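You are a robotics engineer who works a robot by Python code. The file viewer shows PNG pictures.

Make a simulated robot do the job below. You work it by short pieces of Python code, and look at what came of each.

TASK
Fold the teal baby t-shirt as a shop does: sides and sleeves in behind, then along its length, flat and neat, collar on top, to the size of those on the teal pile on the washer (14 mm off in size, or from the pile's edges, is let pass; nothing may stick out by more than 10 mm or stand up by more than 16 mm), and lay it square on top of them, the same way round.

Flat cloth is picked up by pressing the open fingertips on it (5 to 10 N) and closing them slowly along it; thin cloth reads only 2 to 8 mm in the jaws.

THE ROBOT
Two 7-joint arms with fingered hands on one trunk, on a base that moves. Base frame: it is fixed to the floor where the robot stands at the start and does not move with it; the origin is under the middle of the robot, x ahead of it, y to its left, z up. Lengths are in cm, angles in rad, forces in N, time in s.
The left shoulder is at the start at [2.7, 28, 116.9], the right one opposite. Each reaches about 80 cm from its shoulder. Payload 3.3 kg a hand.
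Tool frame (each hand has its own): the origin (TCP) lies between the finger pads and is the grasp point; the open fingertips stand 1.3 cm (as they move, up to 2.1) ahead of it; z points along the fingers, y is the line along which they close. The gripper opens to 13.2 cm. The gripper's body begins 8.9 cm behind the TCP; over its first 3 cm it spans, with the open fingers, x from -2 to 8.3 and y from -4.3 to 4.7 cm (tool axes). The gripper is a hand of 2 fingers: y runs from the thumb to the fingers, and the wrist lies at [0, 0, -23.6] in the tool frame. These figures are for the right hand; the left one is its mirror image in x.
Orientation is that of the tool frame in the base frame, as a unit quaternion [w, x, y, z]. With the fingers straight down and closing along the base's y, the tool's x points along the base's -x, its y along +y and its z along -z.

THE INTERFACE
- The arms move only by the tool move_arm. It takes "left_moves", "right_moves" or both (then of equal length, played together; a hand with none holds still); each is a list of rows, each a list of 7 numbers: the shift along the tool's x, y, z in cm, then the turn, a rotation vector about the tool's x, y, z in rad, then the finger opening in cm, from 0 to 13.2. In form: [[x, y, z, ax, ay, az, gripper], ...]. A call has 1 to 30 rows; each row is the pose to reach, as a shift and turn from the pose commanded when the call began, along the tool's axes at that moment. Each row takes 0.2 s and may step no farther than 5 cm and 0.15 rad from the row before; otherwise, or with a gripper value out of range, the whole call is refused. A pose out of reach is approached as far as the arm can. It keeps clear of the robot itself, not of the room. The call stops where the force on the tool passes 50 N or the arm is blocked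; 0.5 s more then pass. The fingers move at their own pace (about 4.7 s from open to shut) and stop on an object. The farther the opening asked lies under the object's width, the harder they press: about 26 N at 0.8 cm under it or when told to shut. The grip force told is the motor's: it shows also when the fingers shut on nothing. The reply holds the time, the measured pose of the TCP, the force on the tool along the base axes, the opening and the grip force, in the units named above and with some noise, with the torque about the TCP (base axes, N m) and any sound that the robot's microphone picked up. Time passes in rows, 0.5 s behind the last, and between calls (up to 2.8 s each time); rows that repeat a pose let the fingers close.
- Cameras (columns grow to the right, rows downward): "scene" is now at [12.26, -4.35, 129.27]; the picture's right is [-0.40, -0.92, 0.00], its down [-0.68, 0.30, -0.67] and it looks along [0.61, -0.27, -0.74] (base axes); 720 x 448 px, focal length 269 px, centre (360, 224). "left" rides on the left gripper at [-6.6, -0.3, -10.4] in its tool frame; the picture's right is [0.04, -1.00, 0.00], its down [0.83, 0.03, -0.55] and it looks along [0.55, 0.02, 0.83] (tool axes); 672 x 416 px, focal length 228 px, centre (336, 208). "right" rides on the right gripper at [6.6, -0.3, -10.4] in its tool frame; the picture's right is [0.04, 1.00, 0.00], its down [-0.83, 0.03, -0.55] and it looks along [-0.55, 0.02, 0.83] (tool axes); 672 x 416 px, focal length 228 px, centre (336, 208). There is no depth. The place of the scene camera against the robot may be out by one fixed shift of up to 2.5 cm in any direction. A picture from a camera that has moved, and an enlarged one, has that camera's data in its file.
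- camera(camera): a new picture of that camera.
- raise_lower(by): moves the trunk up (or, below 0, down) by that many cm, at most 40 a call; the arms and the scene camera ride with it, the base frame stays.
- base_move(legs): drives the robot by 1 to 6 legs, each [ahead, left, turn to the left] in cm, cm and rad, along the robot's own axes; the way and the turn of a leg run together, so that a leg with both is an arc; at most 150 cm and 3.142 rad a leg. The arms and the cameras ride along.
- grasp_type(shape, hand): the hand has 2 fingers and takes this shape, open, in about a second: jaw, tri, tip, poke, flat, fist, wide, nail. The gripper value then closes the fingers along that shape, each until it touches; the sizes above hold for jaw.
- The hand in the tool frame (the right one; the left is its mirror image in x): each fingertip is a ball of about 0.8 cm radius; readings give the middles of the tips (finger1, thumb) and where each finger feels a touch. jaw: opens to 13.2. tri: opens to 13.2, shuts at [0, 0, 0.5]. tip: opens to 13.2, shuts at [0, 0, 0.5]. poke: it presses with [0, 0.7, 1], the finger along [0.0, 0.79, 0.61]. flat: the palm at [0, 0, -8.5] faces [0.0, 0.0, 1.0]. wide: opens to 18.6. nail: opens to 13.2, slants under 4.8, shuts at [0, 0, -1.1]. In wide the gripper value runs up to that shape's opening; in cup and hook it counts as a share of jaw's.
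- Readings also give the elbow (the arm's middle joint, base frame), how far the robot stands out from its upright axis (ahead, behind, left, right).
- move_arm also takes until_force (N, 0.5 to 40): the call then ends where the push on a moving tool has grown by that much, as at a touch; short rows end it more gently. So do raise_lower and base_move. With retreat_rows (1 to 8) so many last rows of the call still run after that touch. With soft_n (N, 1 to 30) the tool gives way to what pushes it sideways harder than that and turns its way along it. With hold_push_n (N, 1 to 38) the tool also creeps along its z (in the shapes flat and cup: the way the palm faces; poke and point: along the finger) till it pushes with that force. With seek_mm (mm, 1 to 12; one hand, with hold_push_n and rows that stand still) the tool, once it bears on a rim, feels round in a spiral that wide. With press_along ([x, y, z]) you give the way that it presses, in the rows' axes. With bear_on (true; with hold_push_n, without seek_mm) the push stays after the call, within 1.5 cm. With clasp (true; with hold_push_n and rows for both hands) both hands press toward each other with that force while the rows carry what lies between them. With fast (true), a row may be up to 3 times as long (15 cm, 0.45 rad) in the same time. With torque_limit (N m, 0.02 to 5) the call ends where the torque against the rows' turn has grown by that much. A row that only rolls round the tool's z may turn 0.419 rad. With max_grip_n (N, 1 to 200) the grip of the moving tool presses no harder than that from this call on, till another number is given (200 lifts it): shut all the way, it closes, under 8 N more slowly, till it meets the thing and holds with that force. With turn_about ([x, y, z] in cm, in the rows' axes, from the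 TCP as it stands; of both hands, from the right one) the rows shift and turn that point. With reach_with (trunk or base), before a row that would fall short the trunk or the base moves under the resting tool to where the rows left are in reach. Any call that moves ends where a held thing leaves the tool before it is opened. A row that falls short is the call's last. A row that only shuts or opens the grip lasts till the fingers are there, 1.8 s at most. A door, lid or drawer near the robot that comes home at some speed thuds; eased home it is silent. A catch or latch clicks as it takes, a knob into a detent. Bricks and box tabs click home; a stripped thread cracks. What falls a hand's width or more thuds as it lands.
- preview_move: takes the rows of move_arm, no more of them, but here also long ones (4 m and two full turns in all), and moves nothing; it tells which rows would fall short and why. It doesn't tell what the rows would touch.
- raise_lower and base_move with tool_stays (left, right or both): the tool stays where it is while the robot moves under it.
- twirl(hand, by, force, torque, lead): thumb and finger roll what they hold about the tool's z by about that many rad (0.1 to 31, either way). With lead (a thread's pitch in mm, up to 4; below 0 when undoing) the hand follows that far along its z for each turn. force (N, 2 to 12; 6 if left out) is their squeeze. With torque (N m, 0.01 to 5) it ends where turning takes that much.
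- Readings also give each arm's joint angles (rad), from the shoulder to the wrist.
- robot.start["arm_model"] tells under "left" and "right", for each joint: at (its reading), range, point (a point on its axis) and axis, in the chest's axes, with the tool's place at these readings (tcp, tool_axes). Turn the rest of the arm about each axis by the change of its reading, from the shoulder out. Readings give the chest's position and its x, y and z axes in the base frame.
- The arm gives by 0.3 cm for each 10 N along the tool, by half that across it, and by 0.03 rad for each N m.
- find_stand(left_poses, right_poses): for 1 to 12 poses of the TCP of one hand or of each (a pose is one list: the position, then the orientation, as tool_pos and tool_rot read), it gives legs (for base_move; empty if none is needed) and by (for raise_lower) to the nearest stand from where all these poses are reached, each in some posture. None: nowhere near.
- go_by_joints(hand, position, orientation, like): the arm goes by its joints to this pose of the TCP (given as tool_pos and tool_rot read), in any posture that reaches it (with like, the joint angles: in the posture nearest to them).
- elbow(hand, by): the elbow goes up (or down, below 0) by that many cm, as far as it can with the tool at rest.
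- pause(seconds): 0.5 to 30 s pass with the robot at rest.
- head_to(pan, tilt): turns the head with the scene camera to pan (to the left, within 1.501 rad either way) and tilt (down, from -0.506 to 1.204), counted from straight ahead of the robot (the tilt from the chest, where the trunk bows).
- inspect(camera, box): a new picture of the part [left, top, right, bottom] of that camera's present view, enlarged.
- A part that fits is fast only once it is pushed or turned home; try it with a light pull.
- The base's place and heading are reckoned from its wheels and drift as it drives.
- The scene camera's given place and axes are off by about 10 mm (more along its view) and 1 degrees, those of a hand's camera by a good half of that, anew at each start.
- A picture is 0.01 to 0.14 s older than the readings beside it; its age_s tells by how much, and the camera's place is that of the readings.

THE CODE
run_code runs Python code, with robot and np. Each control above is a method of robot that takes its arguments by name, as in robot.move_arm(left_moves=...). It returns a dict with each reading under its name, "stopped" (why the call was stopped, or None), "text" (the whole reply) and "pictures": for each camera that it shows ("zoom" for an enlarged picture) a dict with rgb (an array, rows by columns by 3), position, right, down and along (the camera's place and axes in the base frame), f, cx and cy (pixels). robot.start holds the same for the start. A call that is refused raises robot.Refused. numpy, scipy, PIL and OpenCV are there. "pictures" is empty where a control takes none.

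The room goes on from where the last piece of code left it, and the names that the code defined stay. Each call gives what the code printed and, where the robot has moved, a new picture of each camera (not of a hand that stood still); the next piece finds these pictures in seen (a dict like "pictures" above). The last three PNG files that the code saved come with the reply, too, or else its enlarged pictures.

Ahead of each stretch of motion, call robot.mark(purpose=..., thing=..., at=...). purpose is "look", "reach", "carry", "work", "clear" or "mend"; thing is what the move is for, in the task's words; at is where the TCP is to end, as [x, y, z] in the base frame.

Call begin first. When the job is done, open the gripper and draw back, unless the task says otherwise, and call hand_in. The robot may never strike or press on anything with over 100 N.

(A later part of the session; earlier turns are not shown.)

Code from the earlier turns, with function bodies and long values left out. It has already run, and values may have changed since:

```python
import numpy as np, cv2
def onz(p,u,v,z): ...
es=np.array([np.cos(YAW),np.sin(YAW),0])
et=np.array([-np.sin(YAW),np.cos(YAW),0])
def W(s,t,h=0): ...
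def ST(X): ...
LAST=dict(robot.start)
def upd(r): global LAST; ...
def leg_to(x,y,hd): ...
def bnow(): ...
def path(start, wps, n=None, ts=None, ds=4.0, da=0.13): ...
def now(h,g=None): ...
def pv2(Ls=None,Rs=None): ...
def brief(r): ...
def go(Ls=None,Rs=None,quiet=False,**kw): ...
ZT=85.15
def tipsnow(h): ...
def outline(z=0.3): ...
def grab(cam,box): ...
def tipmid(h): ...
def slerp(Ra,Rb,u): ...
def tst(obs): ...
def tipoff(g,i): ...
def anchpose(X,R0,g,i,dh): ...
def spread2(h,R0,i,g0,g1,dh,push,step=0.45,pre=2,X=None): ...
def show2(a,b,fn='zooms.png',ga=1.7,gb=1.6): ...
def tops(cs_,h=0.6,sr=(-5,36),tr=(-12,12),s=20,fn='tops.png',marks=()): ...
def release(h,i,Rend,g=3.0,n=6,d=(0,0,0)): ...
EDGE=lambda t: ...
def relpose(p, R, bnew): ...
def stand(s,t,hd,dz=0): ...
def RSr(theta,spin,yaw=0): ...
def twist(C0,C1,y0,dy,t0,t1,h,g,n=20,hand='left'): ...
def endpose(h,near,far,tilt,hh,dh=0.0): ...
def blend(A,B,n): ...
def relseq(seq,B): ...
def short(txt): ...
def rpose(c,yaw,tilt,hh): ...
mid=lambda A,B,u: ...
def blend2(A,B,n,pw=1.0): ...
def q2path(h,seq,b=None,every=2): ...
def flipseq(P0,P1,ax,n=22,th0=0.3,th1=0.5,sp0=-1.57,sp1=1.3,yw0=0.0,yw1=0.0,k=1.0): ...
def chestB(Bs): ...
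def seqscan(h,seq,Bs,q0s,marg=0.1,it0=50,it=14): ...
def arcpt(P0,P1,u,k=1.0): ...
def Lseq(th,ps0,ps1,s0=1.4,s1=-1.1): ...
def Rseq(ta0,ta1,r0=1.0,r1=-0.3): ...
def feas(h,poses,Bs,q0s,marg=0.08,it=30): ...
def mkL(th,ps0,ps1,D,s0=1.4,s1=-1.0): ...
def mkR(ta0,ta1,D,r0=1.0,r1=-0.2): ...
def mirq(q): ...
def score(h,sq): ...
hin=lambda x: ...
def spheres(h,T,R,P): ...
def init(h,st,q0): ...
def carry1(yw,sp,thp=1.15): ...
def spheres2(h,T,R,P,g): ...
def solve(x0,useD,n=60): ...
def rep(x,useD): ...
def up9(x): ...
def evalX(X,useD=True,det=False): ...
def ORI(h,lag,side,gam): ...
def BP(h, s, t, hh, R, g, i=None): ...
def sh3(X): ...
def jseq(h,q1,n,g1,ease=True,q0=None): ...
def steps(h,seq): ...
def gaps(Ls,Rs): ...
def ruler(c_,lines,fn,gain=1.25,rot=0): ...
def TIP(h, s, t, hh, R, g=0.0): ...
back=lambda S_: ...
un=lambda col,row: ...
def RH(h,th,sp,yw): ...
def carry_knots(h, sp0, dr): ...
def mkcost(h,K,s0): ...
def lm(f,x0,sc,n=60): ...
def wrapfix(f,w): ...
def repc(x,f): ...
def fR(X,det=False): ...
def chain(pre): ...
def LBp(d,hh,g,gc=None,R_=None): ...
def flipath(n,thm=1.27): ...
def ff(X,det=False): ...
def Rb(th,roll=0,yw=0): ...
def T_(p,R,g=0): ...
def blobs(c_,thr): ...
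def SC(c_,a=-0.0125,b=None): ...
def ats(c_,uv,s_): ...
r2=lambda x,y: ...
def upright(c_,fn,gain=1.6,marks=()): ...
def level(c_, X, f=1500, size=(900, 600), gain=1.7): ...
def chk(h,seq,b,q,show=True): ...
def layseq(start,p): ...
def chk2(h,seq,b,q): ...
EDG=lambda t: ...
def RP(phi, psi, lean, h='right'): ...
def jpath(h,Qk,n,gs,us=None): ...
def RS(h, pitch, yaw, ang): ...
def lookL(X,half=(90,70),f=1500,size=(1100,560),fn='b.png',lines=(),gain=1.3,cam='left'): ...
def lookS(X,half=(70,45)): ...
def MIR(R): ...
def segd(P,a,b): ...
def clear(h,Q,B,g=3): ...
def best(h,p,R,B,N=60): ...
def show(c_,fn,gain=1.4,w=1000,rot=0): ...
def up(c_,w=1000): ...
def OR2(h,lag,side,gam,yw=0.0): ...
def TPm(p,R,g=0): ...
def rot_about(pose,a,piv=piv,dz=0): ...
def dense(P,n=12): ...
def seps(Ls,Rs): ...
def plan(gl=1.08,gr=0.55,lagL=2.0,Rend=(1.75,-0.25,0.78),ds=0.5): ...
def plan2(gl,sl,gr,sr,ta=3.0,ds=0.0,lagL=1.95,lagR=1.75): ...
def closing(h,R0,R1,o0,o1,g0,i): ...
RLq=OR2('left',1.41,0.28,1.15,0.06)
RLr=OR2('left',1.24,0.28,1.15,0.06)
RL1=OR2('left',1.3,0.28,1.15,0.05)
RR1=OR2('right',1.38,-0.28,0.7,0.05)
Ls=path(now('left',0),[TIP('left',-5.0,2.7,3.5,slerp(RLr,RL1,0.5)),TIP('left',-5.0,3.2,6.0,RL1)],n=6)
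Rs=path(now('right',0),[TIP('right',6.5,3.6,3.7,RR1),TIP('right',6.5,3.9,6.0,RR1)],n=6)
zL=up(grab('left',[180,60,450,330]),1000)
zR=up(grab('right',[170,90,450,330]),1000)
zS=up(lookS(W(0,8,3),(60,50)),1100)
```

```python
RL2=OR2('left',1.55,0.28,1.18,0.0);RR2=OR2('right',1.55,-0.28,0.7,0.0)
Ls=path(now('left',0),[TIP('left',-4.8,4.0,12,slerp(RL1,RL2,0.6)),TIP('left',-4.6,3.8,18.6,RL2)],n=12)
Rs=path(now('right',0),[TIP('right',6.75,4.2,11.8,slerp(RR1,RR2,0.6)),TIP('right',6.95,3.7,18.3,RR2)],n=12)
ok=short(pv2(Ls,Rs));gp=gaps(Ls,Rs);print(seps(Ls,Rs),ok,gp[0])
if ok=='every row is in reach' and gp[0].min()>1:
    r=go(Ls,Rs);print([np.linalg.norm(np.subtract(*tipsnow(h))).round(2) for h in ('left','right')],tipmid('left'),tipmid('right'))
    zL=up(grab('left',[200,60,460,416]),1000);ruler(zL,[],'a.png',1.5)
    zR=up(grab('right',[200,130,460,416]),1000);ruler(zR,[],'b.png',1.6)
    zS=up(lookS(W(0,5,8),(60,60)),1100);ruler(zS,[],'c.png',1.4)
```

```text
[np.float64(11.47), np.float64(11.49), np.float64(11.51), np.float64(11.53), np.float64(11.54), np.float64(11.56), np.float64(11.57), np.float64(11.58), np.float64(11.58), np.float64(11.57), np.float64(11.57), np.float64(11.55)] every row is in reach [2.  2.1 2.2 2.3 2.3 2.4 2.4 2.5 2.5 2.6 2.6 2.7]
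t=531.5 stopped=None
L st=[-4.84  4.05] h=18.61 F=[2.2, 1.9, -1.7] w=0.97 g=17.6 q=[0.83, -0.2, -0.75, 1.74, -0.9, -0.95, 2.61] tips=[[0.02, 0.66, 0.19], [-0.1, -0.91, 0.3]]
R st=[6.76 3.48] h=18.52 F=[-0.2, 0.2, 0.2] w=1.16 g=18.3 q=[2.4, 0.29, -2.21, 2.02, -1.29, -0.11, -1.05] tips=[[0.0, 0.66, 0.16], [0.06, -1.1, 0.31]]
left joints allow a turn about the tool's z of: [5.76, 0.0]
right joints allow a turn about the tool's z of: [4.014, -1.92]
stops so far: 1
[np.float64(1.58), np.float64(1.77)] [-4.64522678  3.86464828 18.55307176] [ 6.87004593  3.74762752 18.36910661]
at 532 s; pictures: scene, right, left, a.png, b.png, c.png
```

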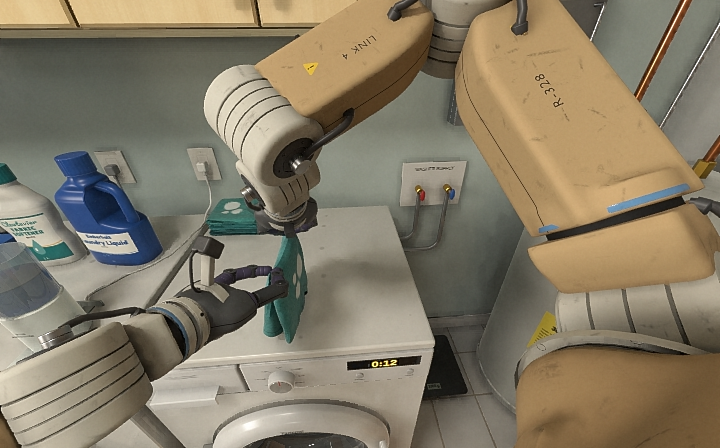

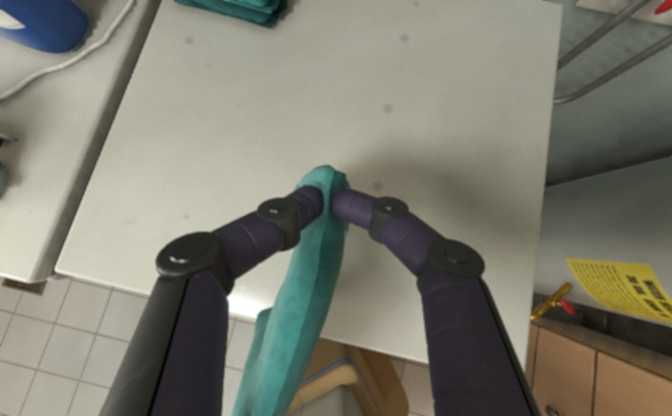

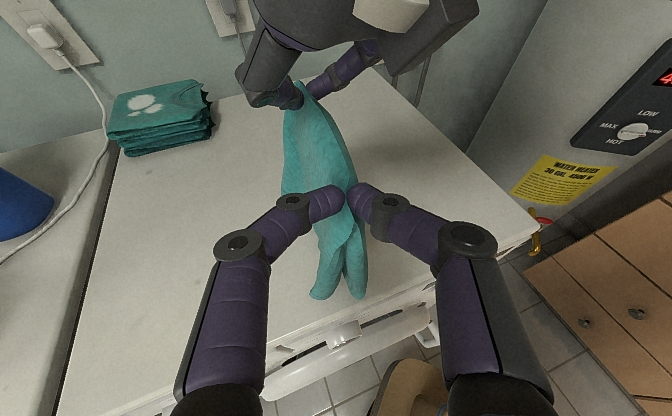

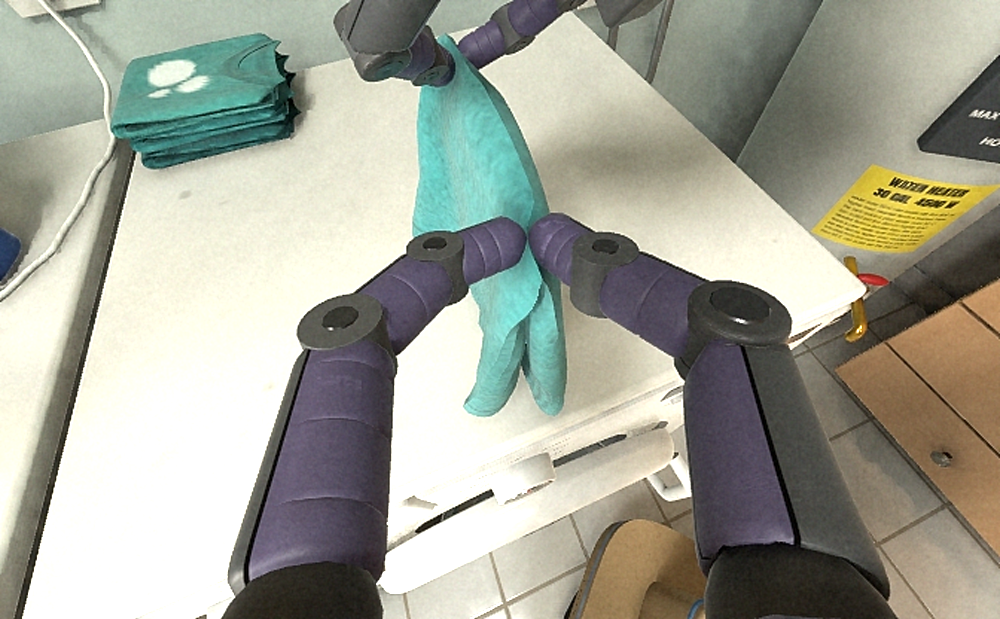

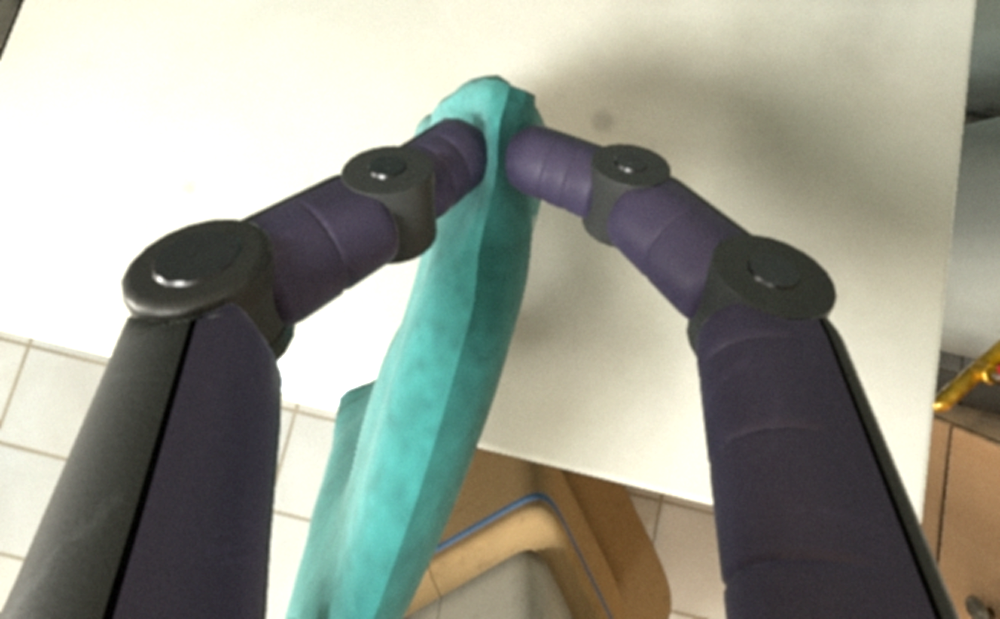

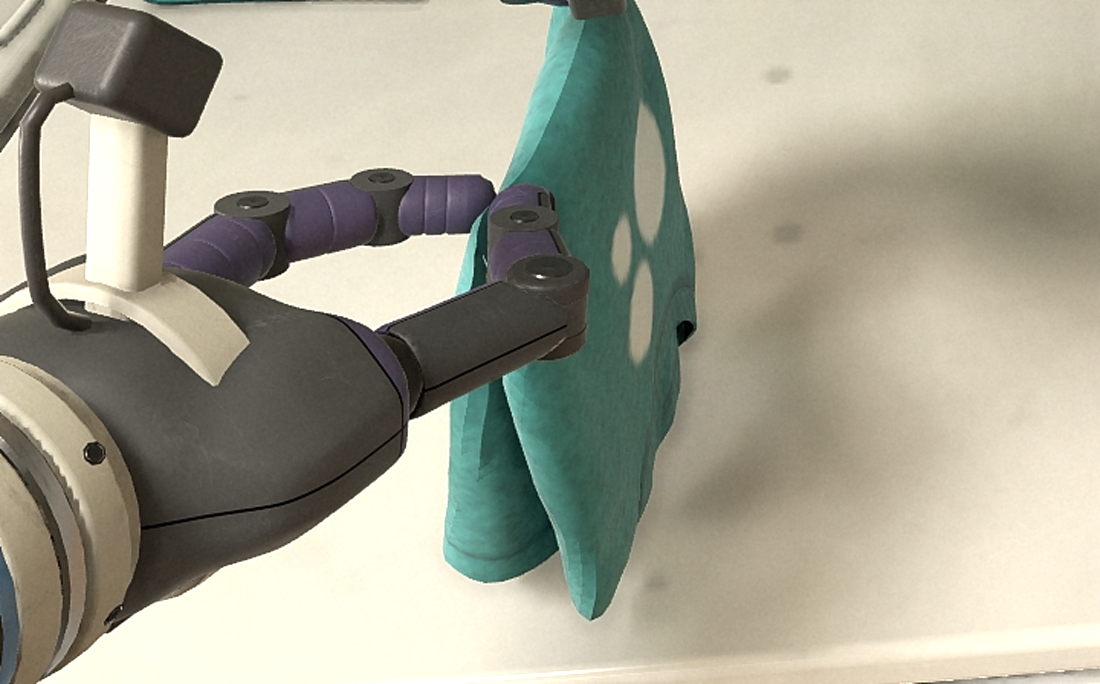

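```python
print('near shoulder',tst([(zS,592,618),(zL,552,414)]),'near hem',tst([(zS,470,578),(zL,478,414)]))
for nm,uv,ss in [('far neck',(688,340),(5,6,7)),('near neck',(637,530),(-3.5,-2.5,-1.5)),('neckline',(665,440),(0,1,2))]: print(nm,[ats(zS,uv,s_).tolist() for s_ in ss])
z2=up(lookS(W(-1,3,2),(24,34)),700);ruler(z2,[[W(s_,3.5,0)] for s_ in (-6,-3,0,3,6)],'c.png',1.5)
z3=up(grab('left',[295,235,385,310]),900);ruler(z3,[],'a.png',1.4)
```

```text
near shoulder (array([-6.4 ,  3.15,  2.5 ]), array([0.03, 0.03])) near hem (array([-4.94,  7.55,  2.44]), array([0.07, 0.07]))
far neck [[5.0, 1.99, 2.77], [6.0, 2.3, 1.68], [7.0, 2.6, 0.58]]
near neck [[-3.5, 2.19, 3.0], [-2.5, 2.59, 1.62], [-1.5, 2.99, 0.24]]
neckline [[0.0, 1.88, 3.21], [1.0, 2.23, 1.97], [2.0, 2.58, 0.73]]
at 532 s; pictures: c.png, a.png
```

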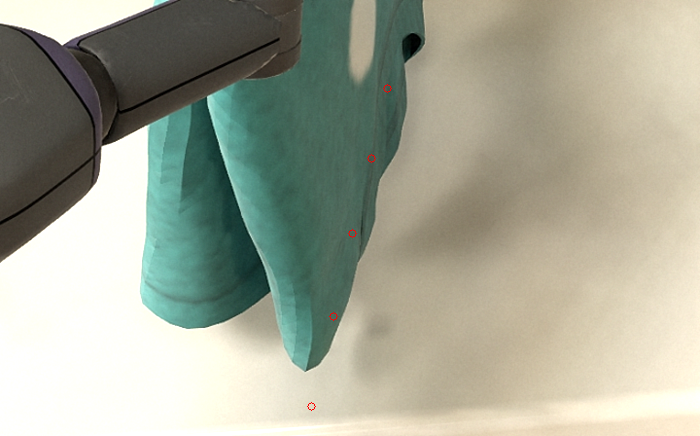

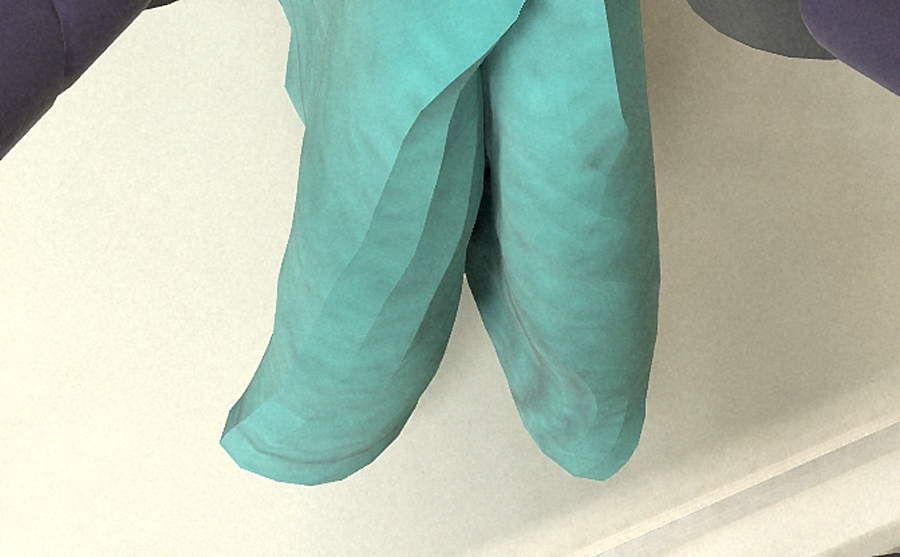

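```python
def lay(t0,t1,sl0=0.4,sr1=-0.42,gr1=0.9,lagR=1.8,lagL=2.0,ds=0.0):
    pts=[(0.0,18.5),(0.13,17.2),(0.33,15.0),(0.58,11.6),(0.8,7.6),(0.94,4.4),(1.0,3.0)];L=[];R=[]
    for u,hh in pts:
        t=t0+(t1-t0)*u
        L.append(TIP('left',-4.6+ds*u,t,hh,OR2('left',1.55+(lagL-1.55)*u,sl0+(0.22-sl0)*min(1,1.5*u),1.2)))
        R.append(TIP('right',6.95+ds*u,t-0.3*u,hh-0.15*(1-u),OR2('right',1.55+(lagR-1.55)*u,-0.28+(sr1+0.28)*u,0.7+(gr1-0.7)*u)))
    return L,R
for t0,t1 in [(3.8,19),(3.8,20.5),(3.8,22),(2.0,20.5),(0.5,20.5)]:
    L,R=lay(t0,t1)
    Ls=path(now('left',0),[L[0]],n=3)+path(L[0],L[1:],n=18);Rs=path(now('right',0),[R[0]],n=3)+path(R[0],R[1:],n=18)
    print(t0,t1,short(pv2(Ls,Rs)),gaps(Ls,Rs)[0].min(),q2path('left',Ls)[2].round(2),q2path('right',Rs)[-1].round(2))
```

```text
3.8 19 every row is in reach 3.0 [ 0.84 -0.18 -0.73  1.67 -0.92 -0.76  2.54] [ 1.8  -0.28 -2.48  1.13 -1.12 -0.23 -1.38]
3.8 20.5 every row is in reach 3.0 [ 0.84 -0.18 -0.73  1.67 -0.92 -0.76  2.54] [ 1.77 -0.32 -2.5   1.01 -1.11 -0.18 -1.44]
3.8 22 every row is in reach 3.0 [ 0.84 -0.18 -0.73  1.67 -0.92 -0.76  2.54] [ 1.72 -0.37 -2.53  0.86 -1.09 -0.12 -1.5 ]
2.0 20.5 every row is in reach 3.0 [ 0.83 -0.2  -0.76  1.68 -0.88 -0.79  2.53] [ 1.77 -0.32 -2.5   1.01 -1.11 -0.19 -1.44]
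0.5 20.5 every row is in reach 3.0 [ 0.82 -0.23 -0.8   1.68 -0.85 -0.82  2.52] [ 1.77 -0.32 -2.49  1.   -1.11 -0.19 -1.44]
at 532 s; pictures: scene
```

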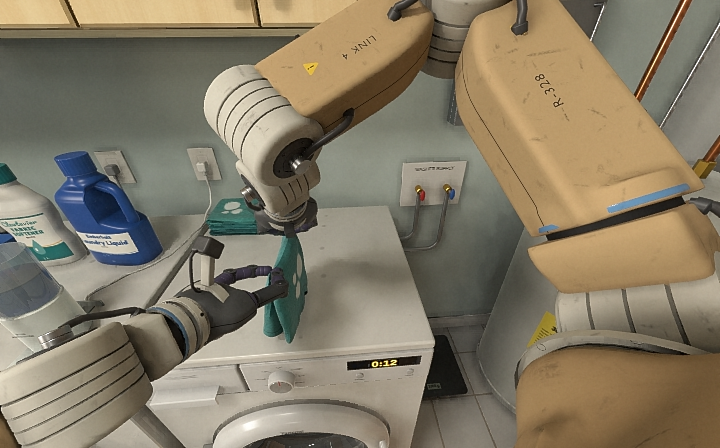

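```python
def layp(t,hh,u,ds=0.0):
    return (TIP('left',-4.6+ds,t,hh,OR2('left',1.55+0.45*u,0.28-0.06*u,1.2)),TIP('right',6.93+ds,t-0.1-0.25*u,hh-0.2*(1-u),OR2('right',1.55+0.25*u,-0.28-0.14*u**2,0.7+0.2*u**2)))
K=[layp(6.3,17.2,0.12),layp(9.3,15.8,0.28),layp(13.0,13.9,0.45)]
Ls=path(now('left',0),[k[0] for k in K],n=10,ts=[3.3,6.5,10]);Rs=path(now('right',0),[k[1] for k in K],n=10,ts=[3.3,6.5,10])
ok=short(pv2(Ls,Rs));print(ok,seps(Ls,Rs),gaps(Ls,Rs)[0].min())
if ok=='every row is in reach':
    r=go(Ls,Rs);print([np.linalg.norm(np.subtract(*tipsnow(h))).round(2) for h in ('left','right')],tipmid('left'),tipmid('right'))
    zL=up(grab('left',[260,100,520,380]),1000);ruler(zL,[],'a.png',1.5)
    zR=up(grab('right',[260,130,520,416]),1000);ruler(zR,[],'b.png',1.6)
    zS=up(lookS(W(0,9,6),(66,56)),1100);ruler(zS,[],'c.png',1.4)
```

```text
every row is in reach [np.float64(11.52), np.float64(11.53), np.float64(11.53), np.float64(11.53), np.float64(11.53), np.float64(11.53), np.float64(11.53), np.float64(11.53), np.float64(11.53), np.float64(11.53)] 2.8
t=535.3 stopped=None
L st=[-4.76 13.21] h=13.98 F=[2.3, 1.9, -1.5] w=0.95 g=17.8 q=[0.72, -0.02, -0.59, 1.63, -0.83, -0.59, 2.51] tips=[[0.02, 0.66, 0.19], [-0.1, -0.91, 0.3]]
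R st=[ 6.91 12.52] h=13.87 F=[-0.1, -0.1, 0.5] w=1.16 g=17.5 q=[2.16, -0.02, -2.26, 1.52, -1.25, -0.07, -1.25] tips=[[0.0, 0.66, 0.16], [0.06, -1.1, 0.31]]
left joints allow a turn about the tool's z of: [6.283, -0.524]
right joints allow a turn about the tool's z of: [4.363, -1.745]
stops so far: 1
[np.float64(1.58), np.float64(1.77)] [-4.55145382 13.0187349  13.96641875] [ 7.01628572 12.7747559  13.69731068]
at 536 s; pictures: scene, right, left, a.png, b.png, c.png
```

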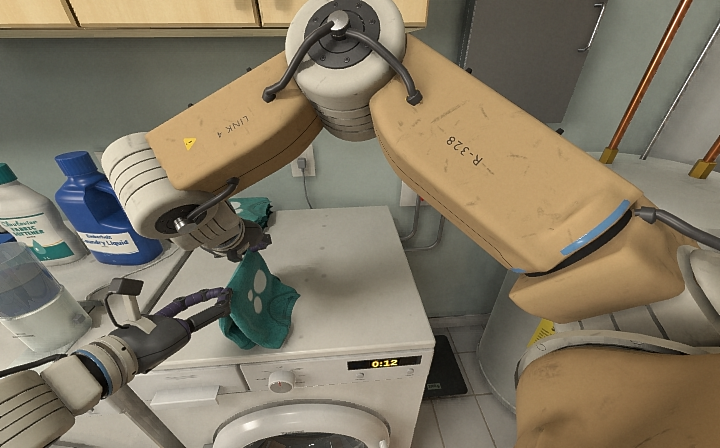

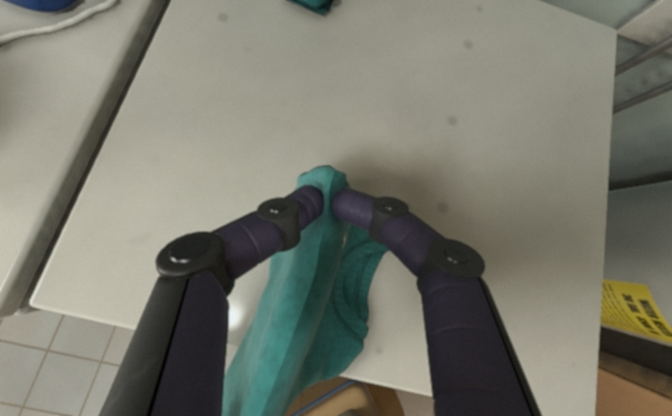

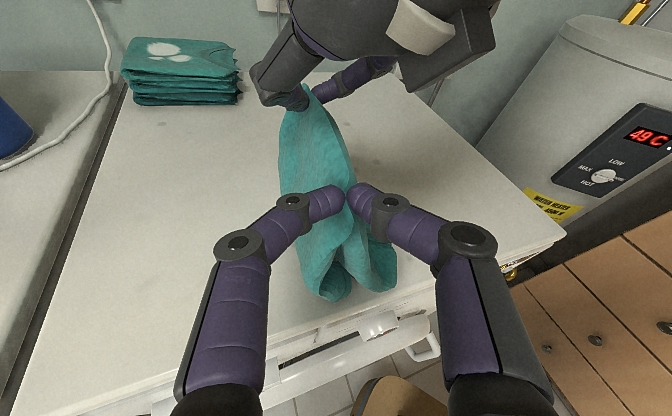

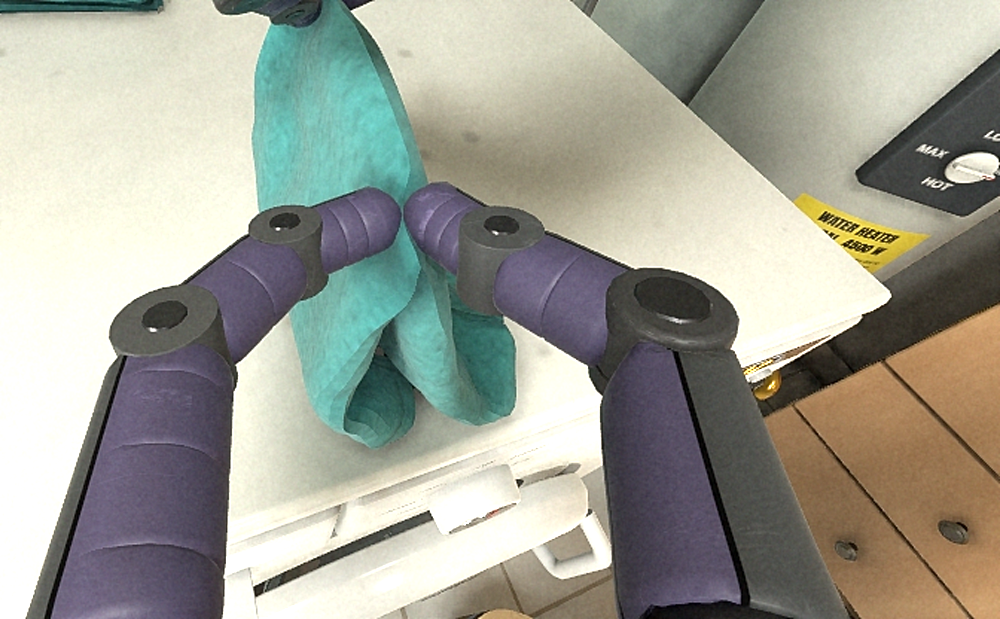

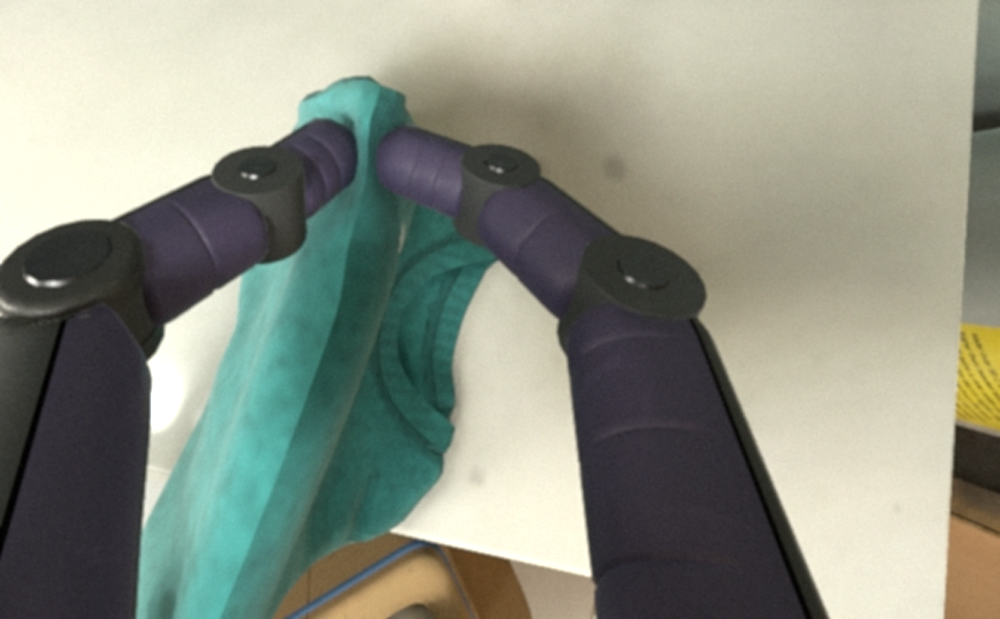

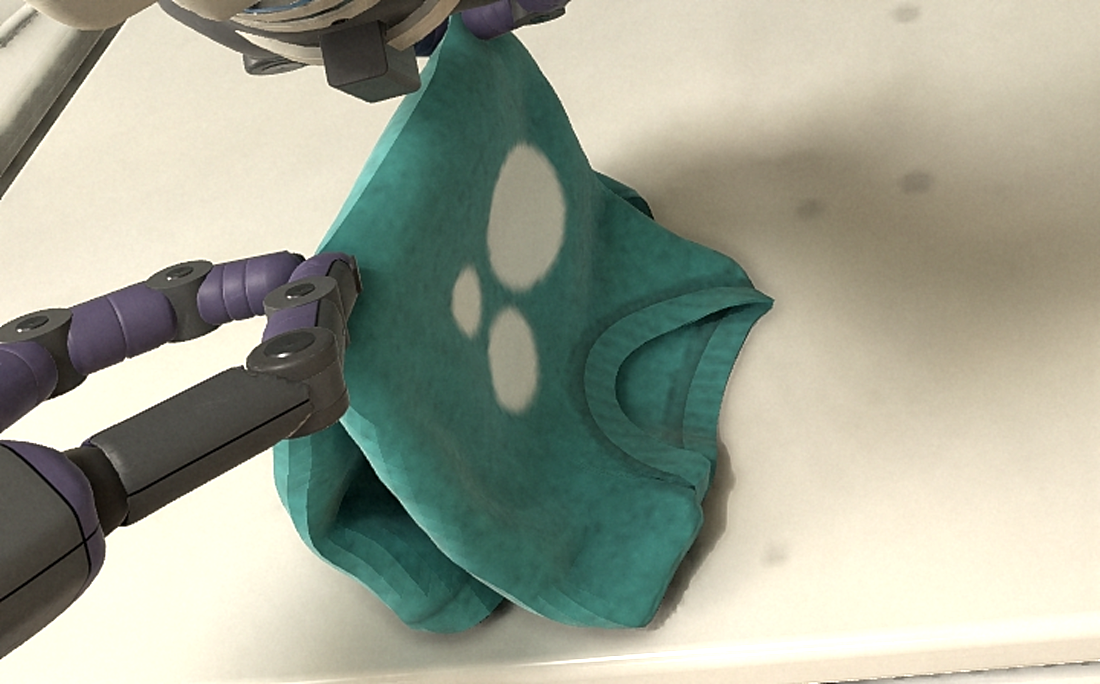

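```python
x0,y0,h0=LAST['robot x, y, heading'];d=0.3*es+5.5*et;leg=leg_to(x0+d[0],y0+d[1],h0)
r=upd(robot.base_move(legs=[leg]));brief(r);print(r['robot x, y, heading'],tipmid('left'),tipmid('right'))
zL=up(grab('left',[260,100,520,380]),1000);ruler(zL,[],'a.png',1.5)
zR=up(grab('right',[260,130,520,416]),1000);ruler(zR,[],'b.png',1.6)
zS=up(lookS(W(0,13,6),(66,56)),1100);ruler(zS,[],'c.png',1.4)
```

```text
t=538.5 stopped=None
L st=[-4.48 18.69] h=13.99 F=[2.3, 2.3, -1.7] w=0.95 g=18.3 q=[0.72, -0.02, -0.59, 1.63, -0.83, -0.6, 2.51] tips=[[0.02, 0.66, 0.19], [-0.1, -0.91, 0.3]]
R st=[ 7.18 18.01] h=13.88 F=[0.1, -0.1, 0.5] w=1.16 g=18.1 q=[2.16, -0.02, -2.26, 1.52, -1.25, -0.07, -1.25] tips=[[0.0, 0.66, 0.16], [0.06, -1.1, 0.31]]
stops so far: 1
[-0.84, -27.5, 0.868] [-4.27467958 18.50504477 13.97641875] [ 7.29351721 18.2609931  13.70749201]
at 538 s; pictures: scene, right, left, a.png, b.png, c.png
```

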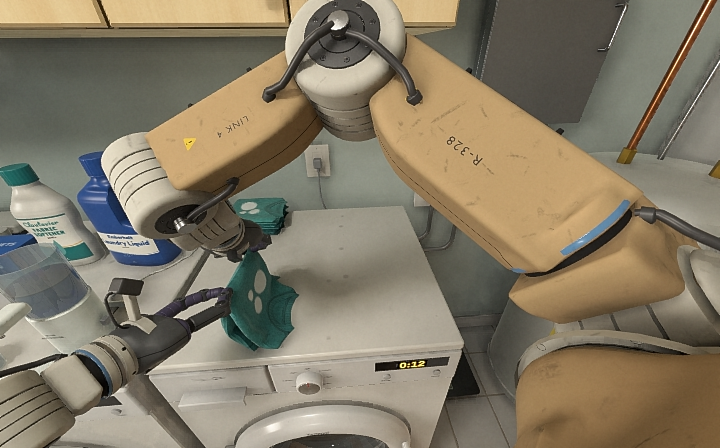

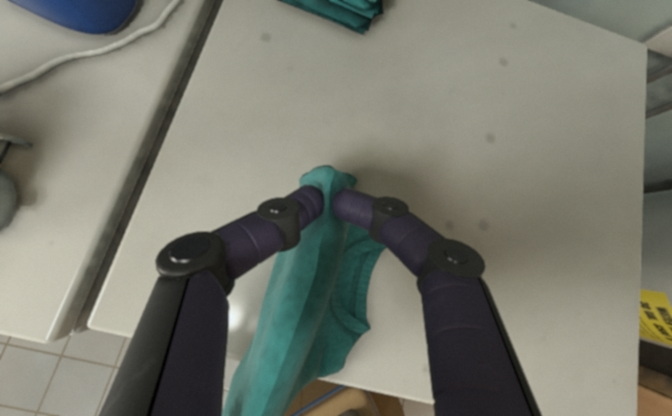

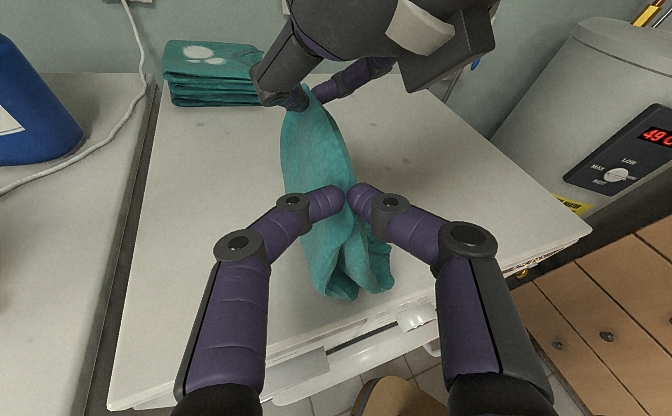

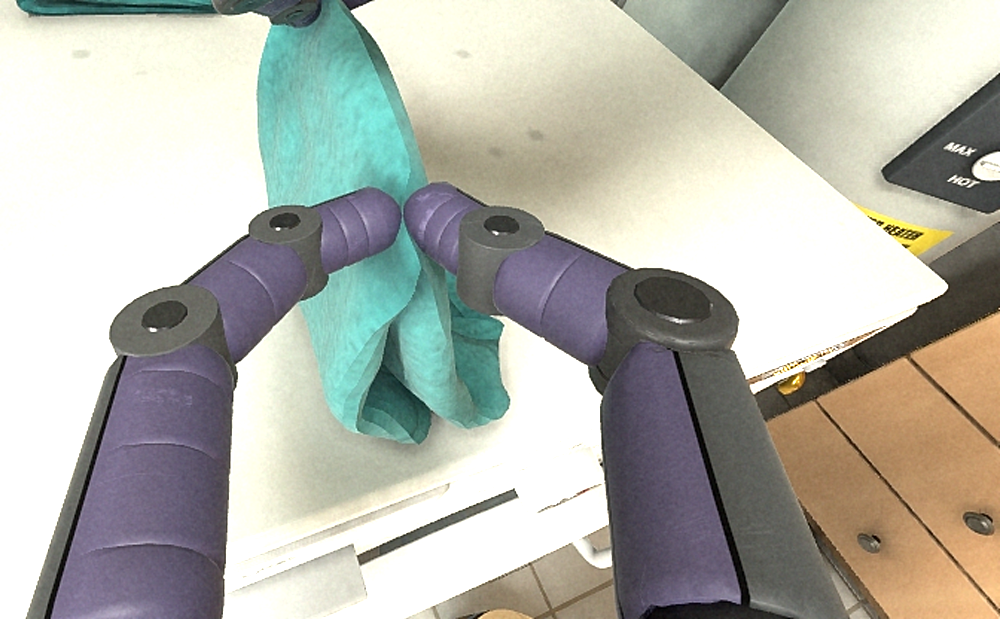

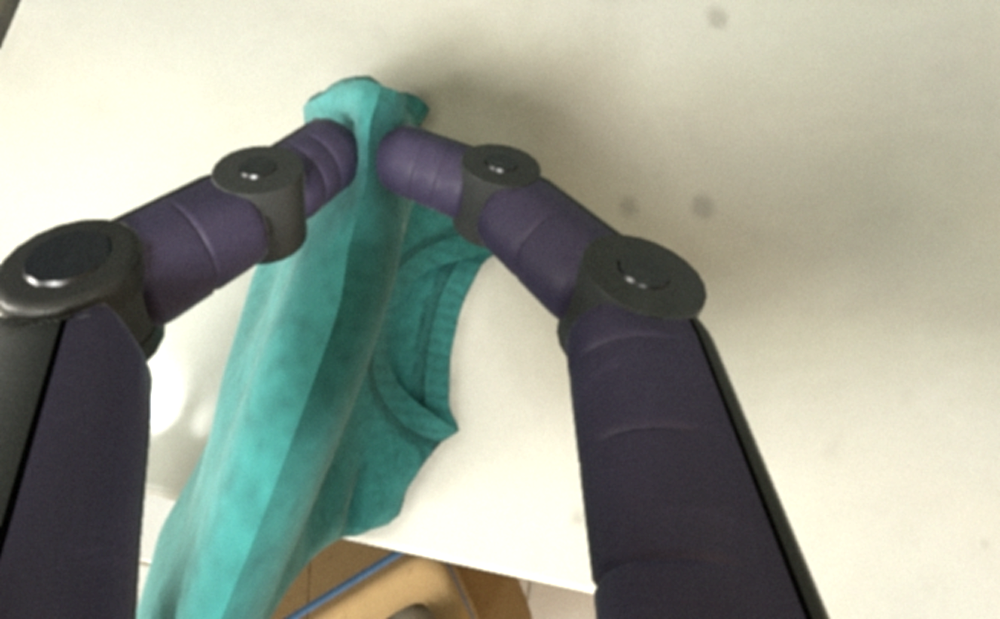

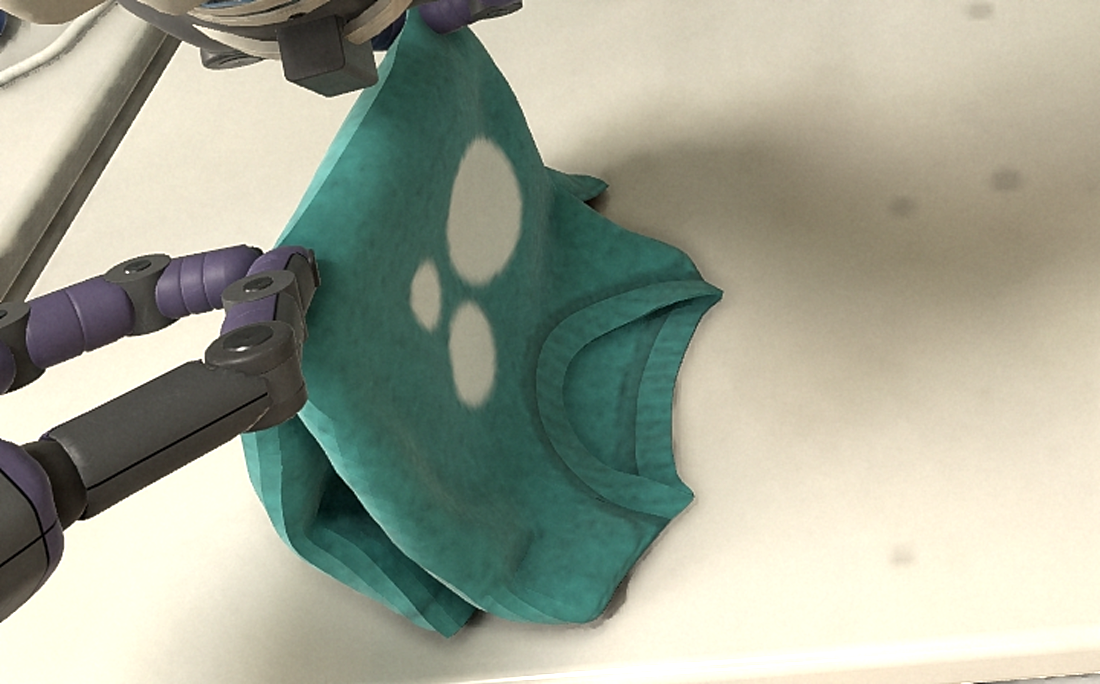

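```python
print('far hem',tst([(zS,608,185),(zR,428,107)]),'near hem',tst([(zS,450,638),(zL,422,443)]))
print('neck',sh3(onz(zS,722,293,ZT+0.3)),sh3(onz(zS,694,495,ZT+0.3)),'near shoulder',tst([(zS,597,618),(zR,390,524)]),'far shoulder',sh3(onz(zS,680,250,ZT+0.7)),sh3(onz(zS,600,213,ZT+1)))
z2=up(lookS(W(10,15,1),(12,10)),900);ruler(z2,[],'c.png',1.8)
z3=up(grab('right',[300,150,400,215]),900);ruler(z3,[],'b.png',1.8)
```

```text
far hem (array([13.51, 15.83, -0.07]), array([0.04, 0.04])) near hem (array([-6.17, 15.62,  0.11]), array([0.02, 0.02]))
neck [7.42 9.88 0.3 ] [-1.31  9.11  0.3 ] near shoulder (array([-5.99, 11.2 ,  0.68]), array([0.15, 0.15])) far shoulder [ 9.22 11.79  0.7 ] [10.91 15.25  1.  ]
at 538 s; pictures: c.png, b.png
```

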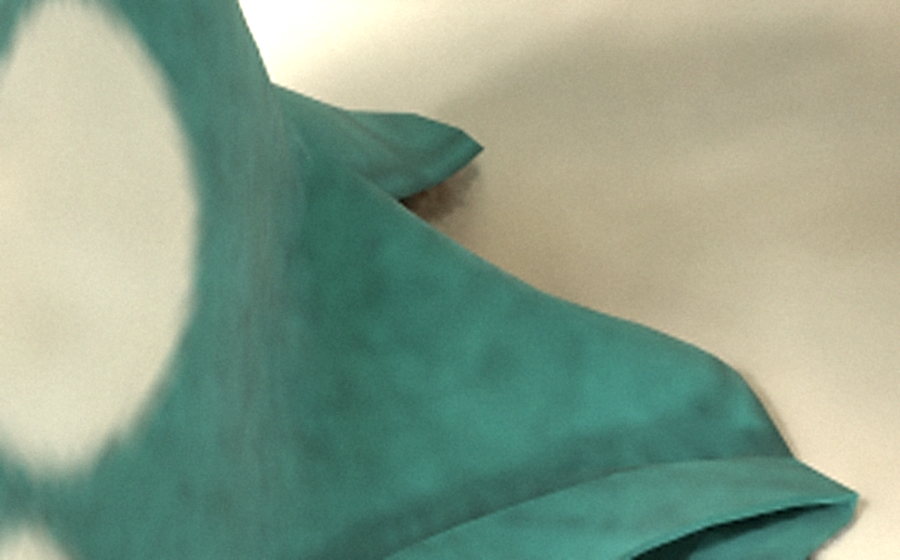

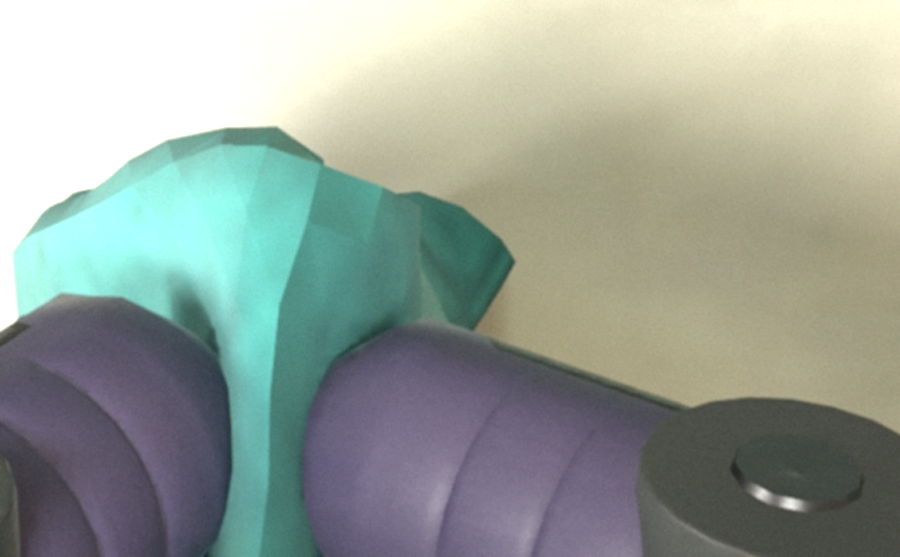

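```python
b0=bnow();sb=ST(np.array([b0[0],b0[1],0]));print(sb)
B1=stand(sb[0]+0.3,sb[1]+5.7,0.875,b0[3])
def layq(t,hh,u,ds=0.0):
    return (TIP('left',-4.3+ds,t,hh,OR2('left',1.55+0.5*u,0.28-0.1*u,1.2)),TIP('right',7.25+ds,t-0.1-0.25*u,hh-0.2*(1-u),OR2('right',1.55+0.25*u,-0.28-0.14*u**2,0.7+0.2*u**2)))
K=[layq(22.5,12,0.6,-0.2),layq(26.3,9,0.75,-0.5),layq(29.3,5.5,0.9,-0.8),layq(31.0,3.1,1.0,-1.0)]
Ls=path(now('left',0),[k[0] for k in K],n=14);Rs=path(now('right',0),[k[1] for k in K],n=14)
for h,S_ in (('left',Ls),('right',Rs)):
    E,Q=chk2(h,[now(h)]*2+S_,B1,np.array(LAST[h+'_joint angles']));print(h,E.max().round(2),Q[[1,-1]].round(2).tolist(),[x.min().round(1) for x in clear(h,Q,B1)])
print(leg_to(*B1[:3]))
```

```text
[-46.88752064  -6.45767244]
left 0.03 [[0.64, -0.09, -0.69, 1.71, -0.72, -0.71, 2.46], [0.59, 0.06, -0.5, 1.27, -0.76, -0.17, 2.4]] [np.float64(9.4), np.float64(5.6), np.float64(2.8)]
right 0.01 [[2.22, 0.12, -2.25, 1.82, -1.29, -0.15, -1.1], [1.77, -0.32, -2.43, 1.04, -1.17, -0.23, -1.42]] [np.float64(11.4), np.float64(6.6), np.float64(2.9)]
[4.24685400866768, 3.8137073910289976, 0.007000000000000006]
at 538 s; pictures: none, as the robot has not moved
```

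```python
r=upd(robot.base_move(legs=[leg_to(*B1[:3])],tool_stays='both'));brief(r);print(r['robot x, y, heading'],tipmid('left'),tipmid('right'))
K=[layq(22.5,12,0.6,-0.2),layq(26.3,9,0.75,-0.5),layq(29.0,5.8,0.9,-0.8)]
Ls=path(now('left',0),[k[0] for k in K],n=11);Rs=path(now('right',0),[k[1] for k in K],n=11)
ok=short(pv2(Ls,Rs));print(ok,seps(Ls,Rs),gaps(Ls,Rs)[0].min(),steps('left',Ls),steps('right',Rs))
if ok=='every row is in reach' and r['stopped'] is None:
    r=go(Ls,Rs);print(tipmid('left'),tipmid('right'))
    zL=up(grab('left',[280,100,600,380]),1000);ruler(zL,[],'a.png',1.5)
    zR=up(grab('right',[260,110,620,416]),1000);ruler(zR,[],'b.png',1.6)
    zS=up(lookS(W(2,21,3),(66,56)),1100);ruler(zS,[],'c.png',1.4)
```

```text
t=540.5 stopped=None
L st=[-4.52 18.69] h=13.97 F=[2.0, 1.9, -1.8] w=0.95 g=17.5 q=[0.64, -0.11, -0.69, 1.7, -0.73, -0.72, 2.46] tips=[[0.02, 0.66, 0.19], [-0.1, -0.91, 0.3]]
R st=[ 7.15 18.02] h=13.87 F=[0.1, -0.1, 0.5] w=1.16 g=18.4 q=[2.23, 0.13, -2.25, 1.84, -1.3, -0.15, -1.1] tips=[[0.0, 0.66, 0.16], [0.06, -1.1, 0.31]]
stops so far: 1
[-1.24, -21.49, 0.878] [-4.31568091 18.49818253 13.95602871] [ 7.25395368 18.27471527 13.69767004]
every row is in reach [np.float64(11.57), np.float64(11.56), np.float64(11.55), np.float64(11.55), np.float64(11.55), np.float64(11.55), np.float64(11.55), np.float64(11.55), np.float64(11.55), np.float64(11.55), np.float64(11.55)] 3.3 (np.float64(1.24), np.float64(0.028)) (np.float64(1.23), np.float64(0.019))
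t=543.2 stopped=None
L st=[-5.4  29.23] h=5.83 F=[2.4, 1.8, -1.5] w=0.93 g=18.1 q=[0.58, 0.03, -0.5, 1.41, -0.77, -0.3, 2.43] tips=[[0.01, 0.68, 0.34], [-0.1, -0.91, 0.3]]
R st=[ 6.22 28.5 ] h=6.02 F=[0.0, 0.1, 0.9] w=1.16 g=17.6 q=[1.88, -0.21, -2.31, 1.23, -1.26, -0.26, -1.36] tips=[[0.0, 0.66, 0.16], [0.06, -1.1, 0.31]]
left joints allow a turn about the tool's z of: [6.283, -0.698]
right joints allow a turn about the tool's z of: [4.538, -0.873]
stops so far: 1
[-5.11045102 29.04200778  5.83737481] [ 6.32502217 28.75012853  5.84342199]
at 543 s; pictures: scene, right, left, a.png, b.png, c.png
```

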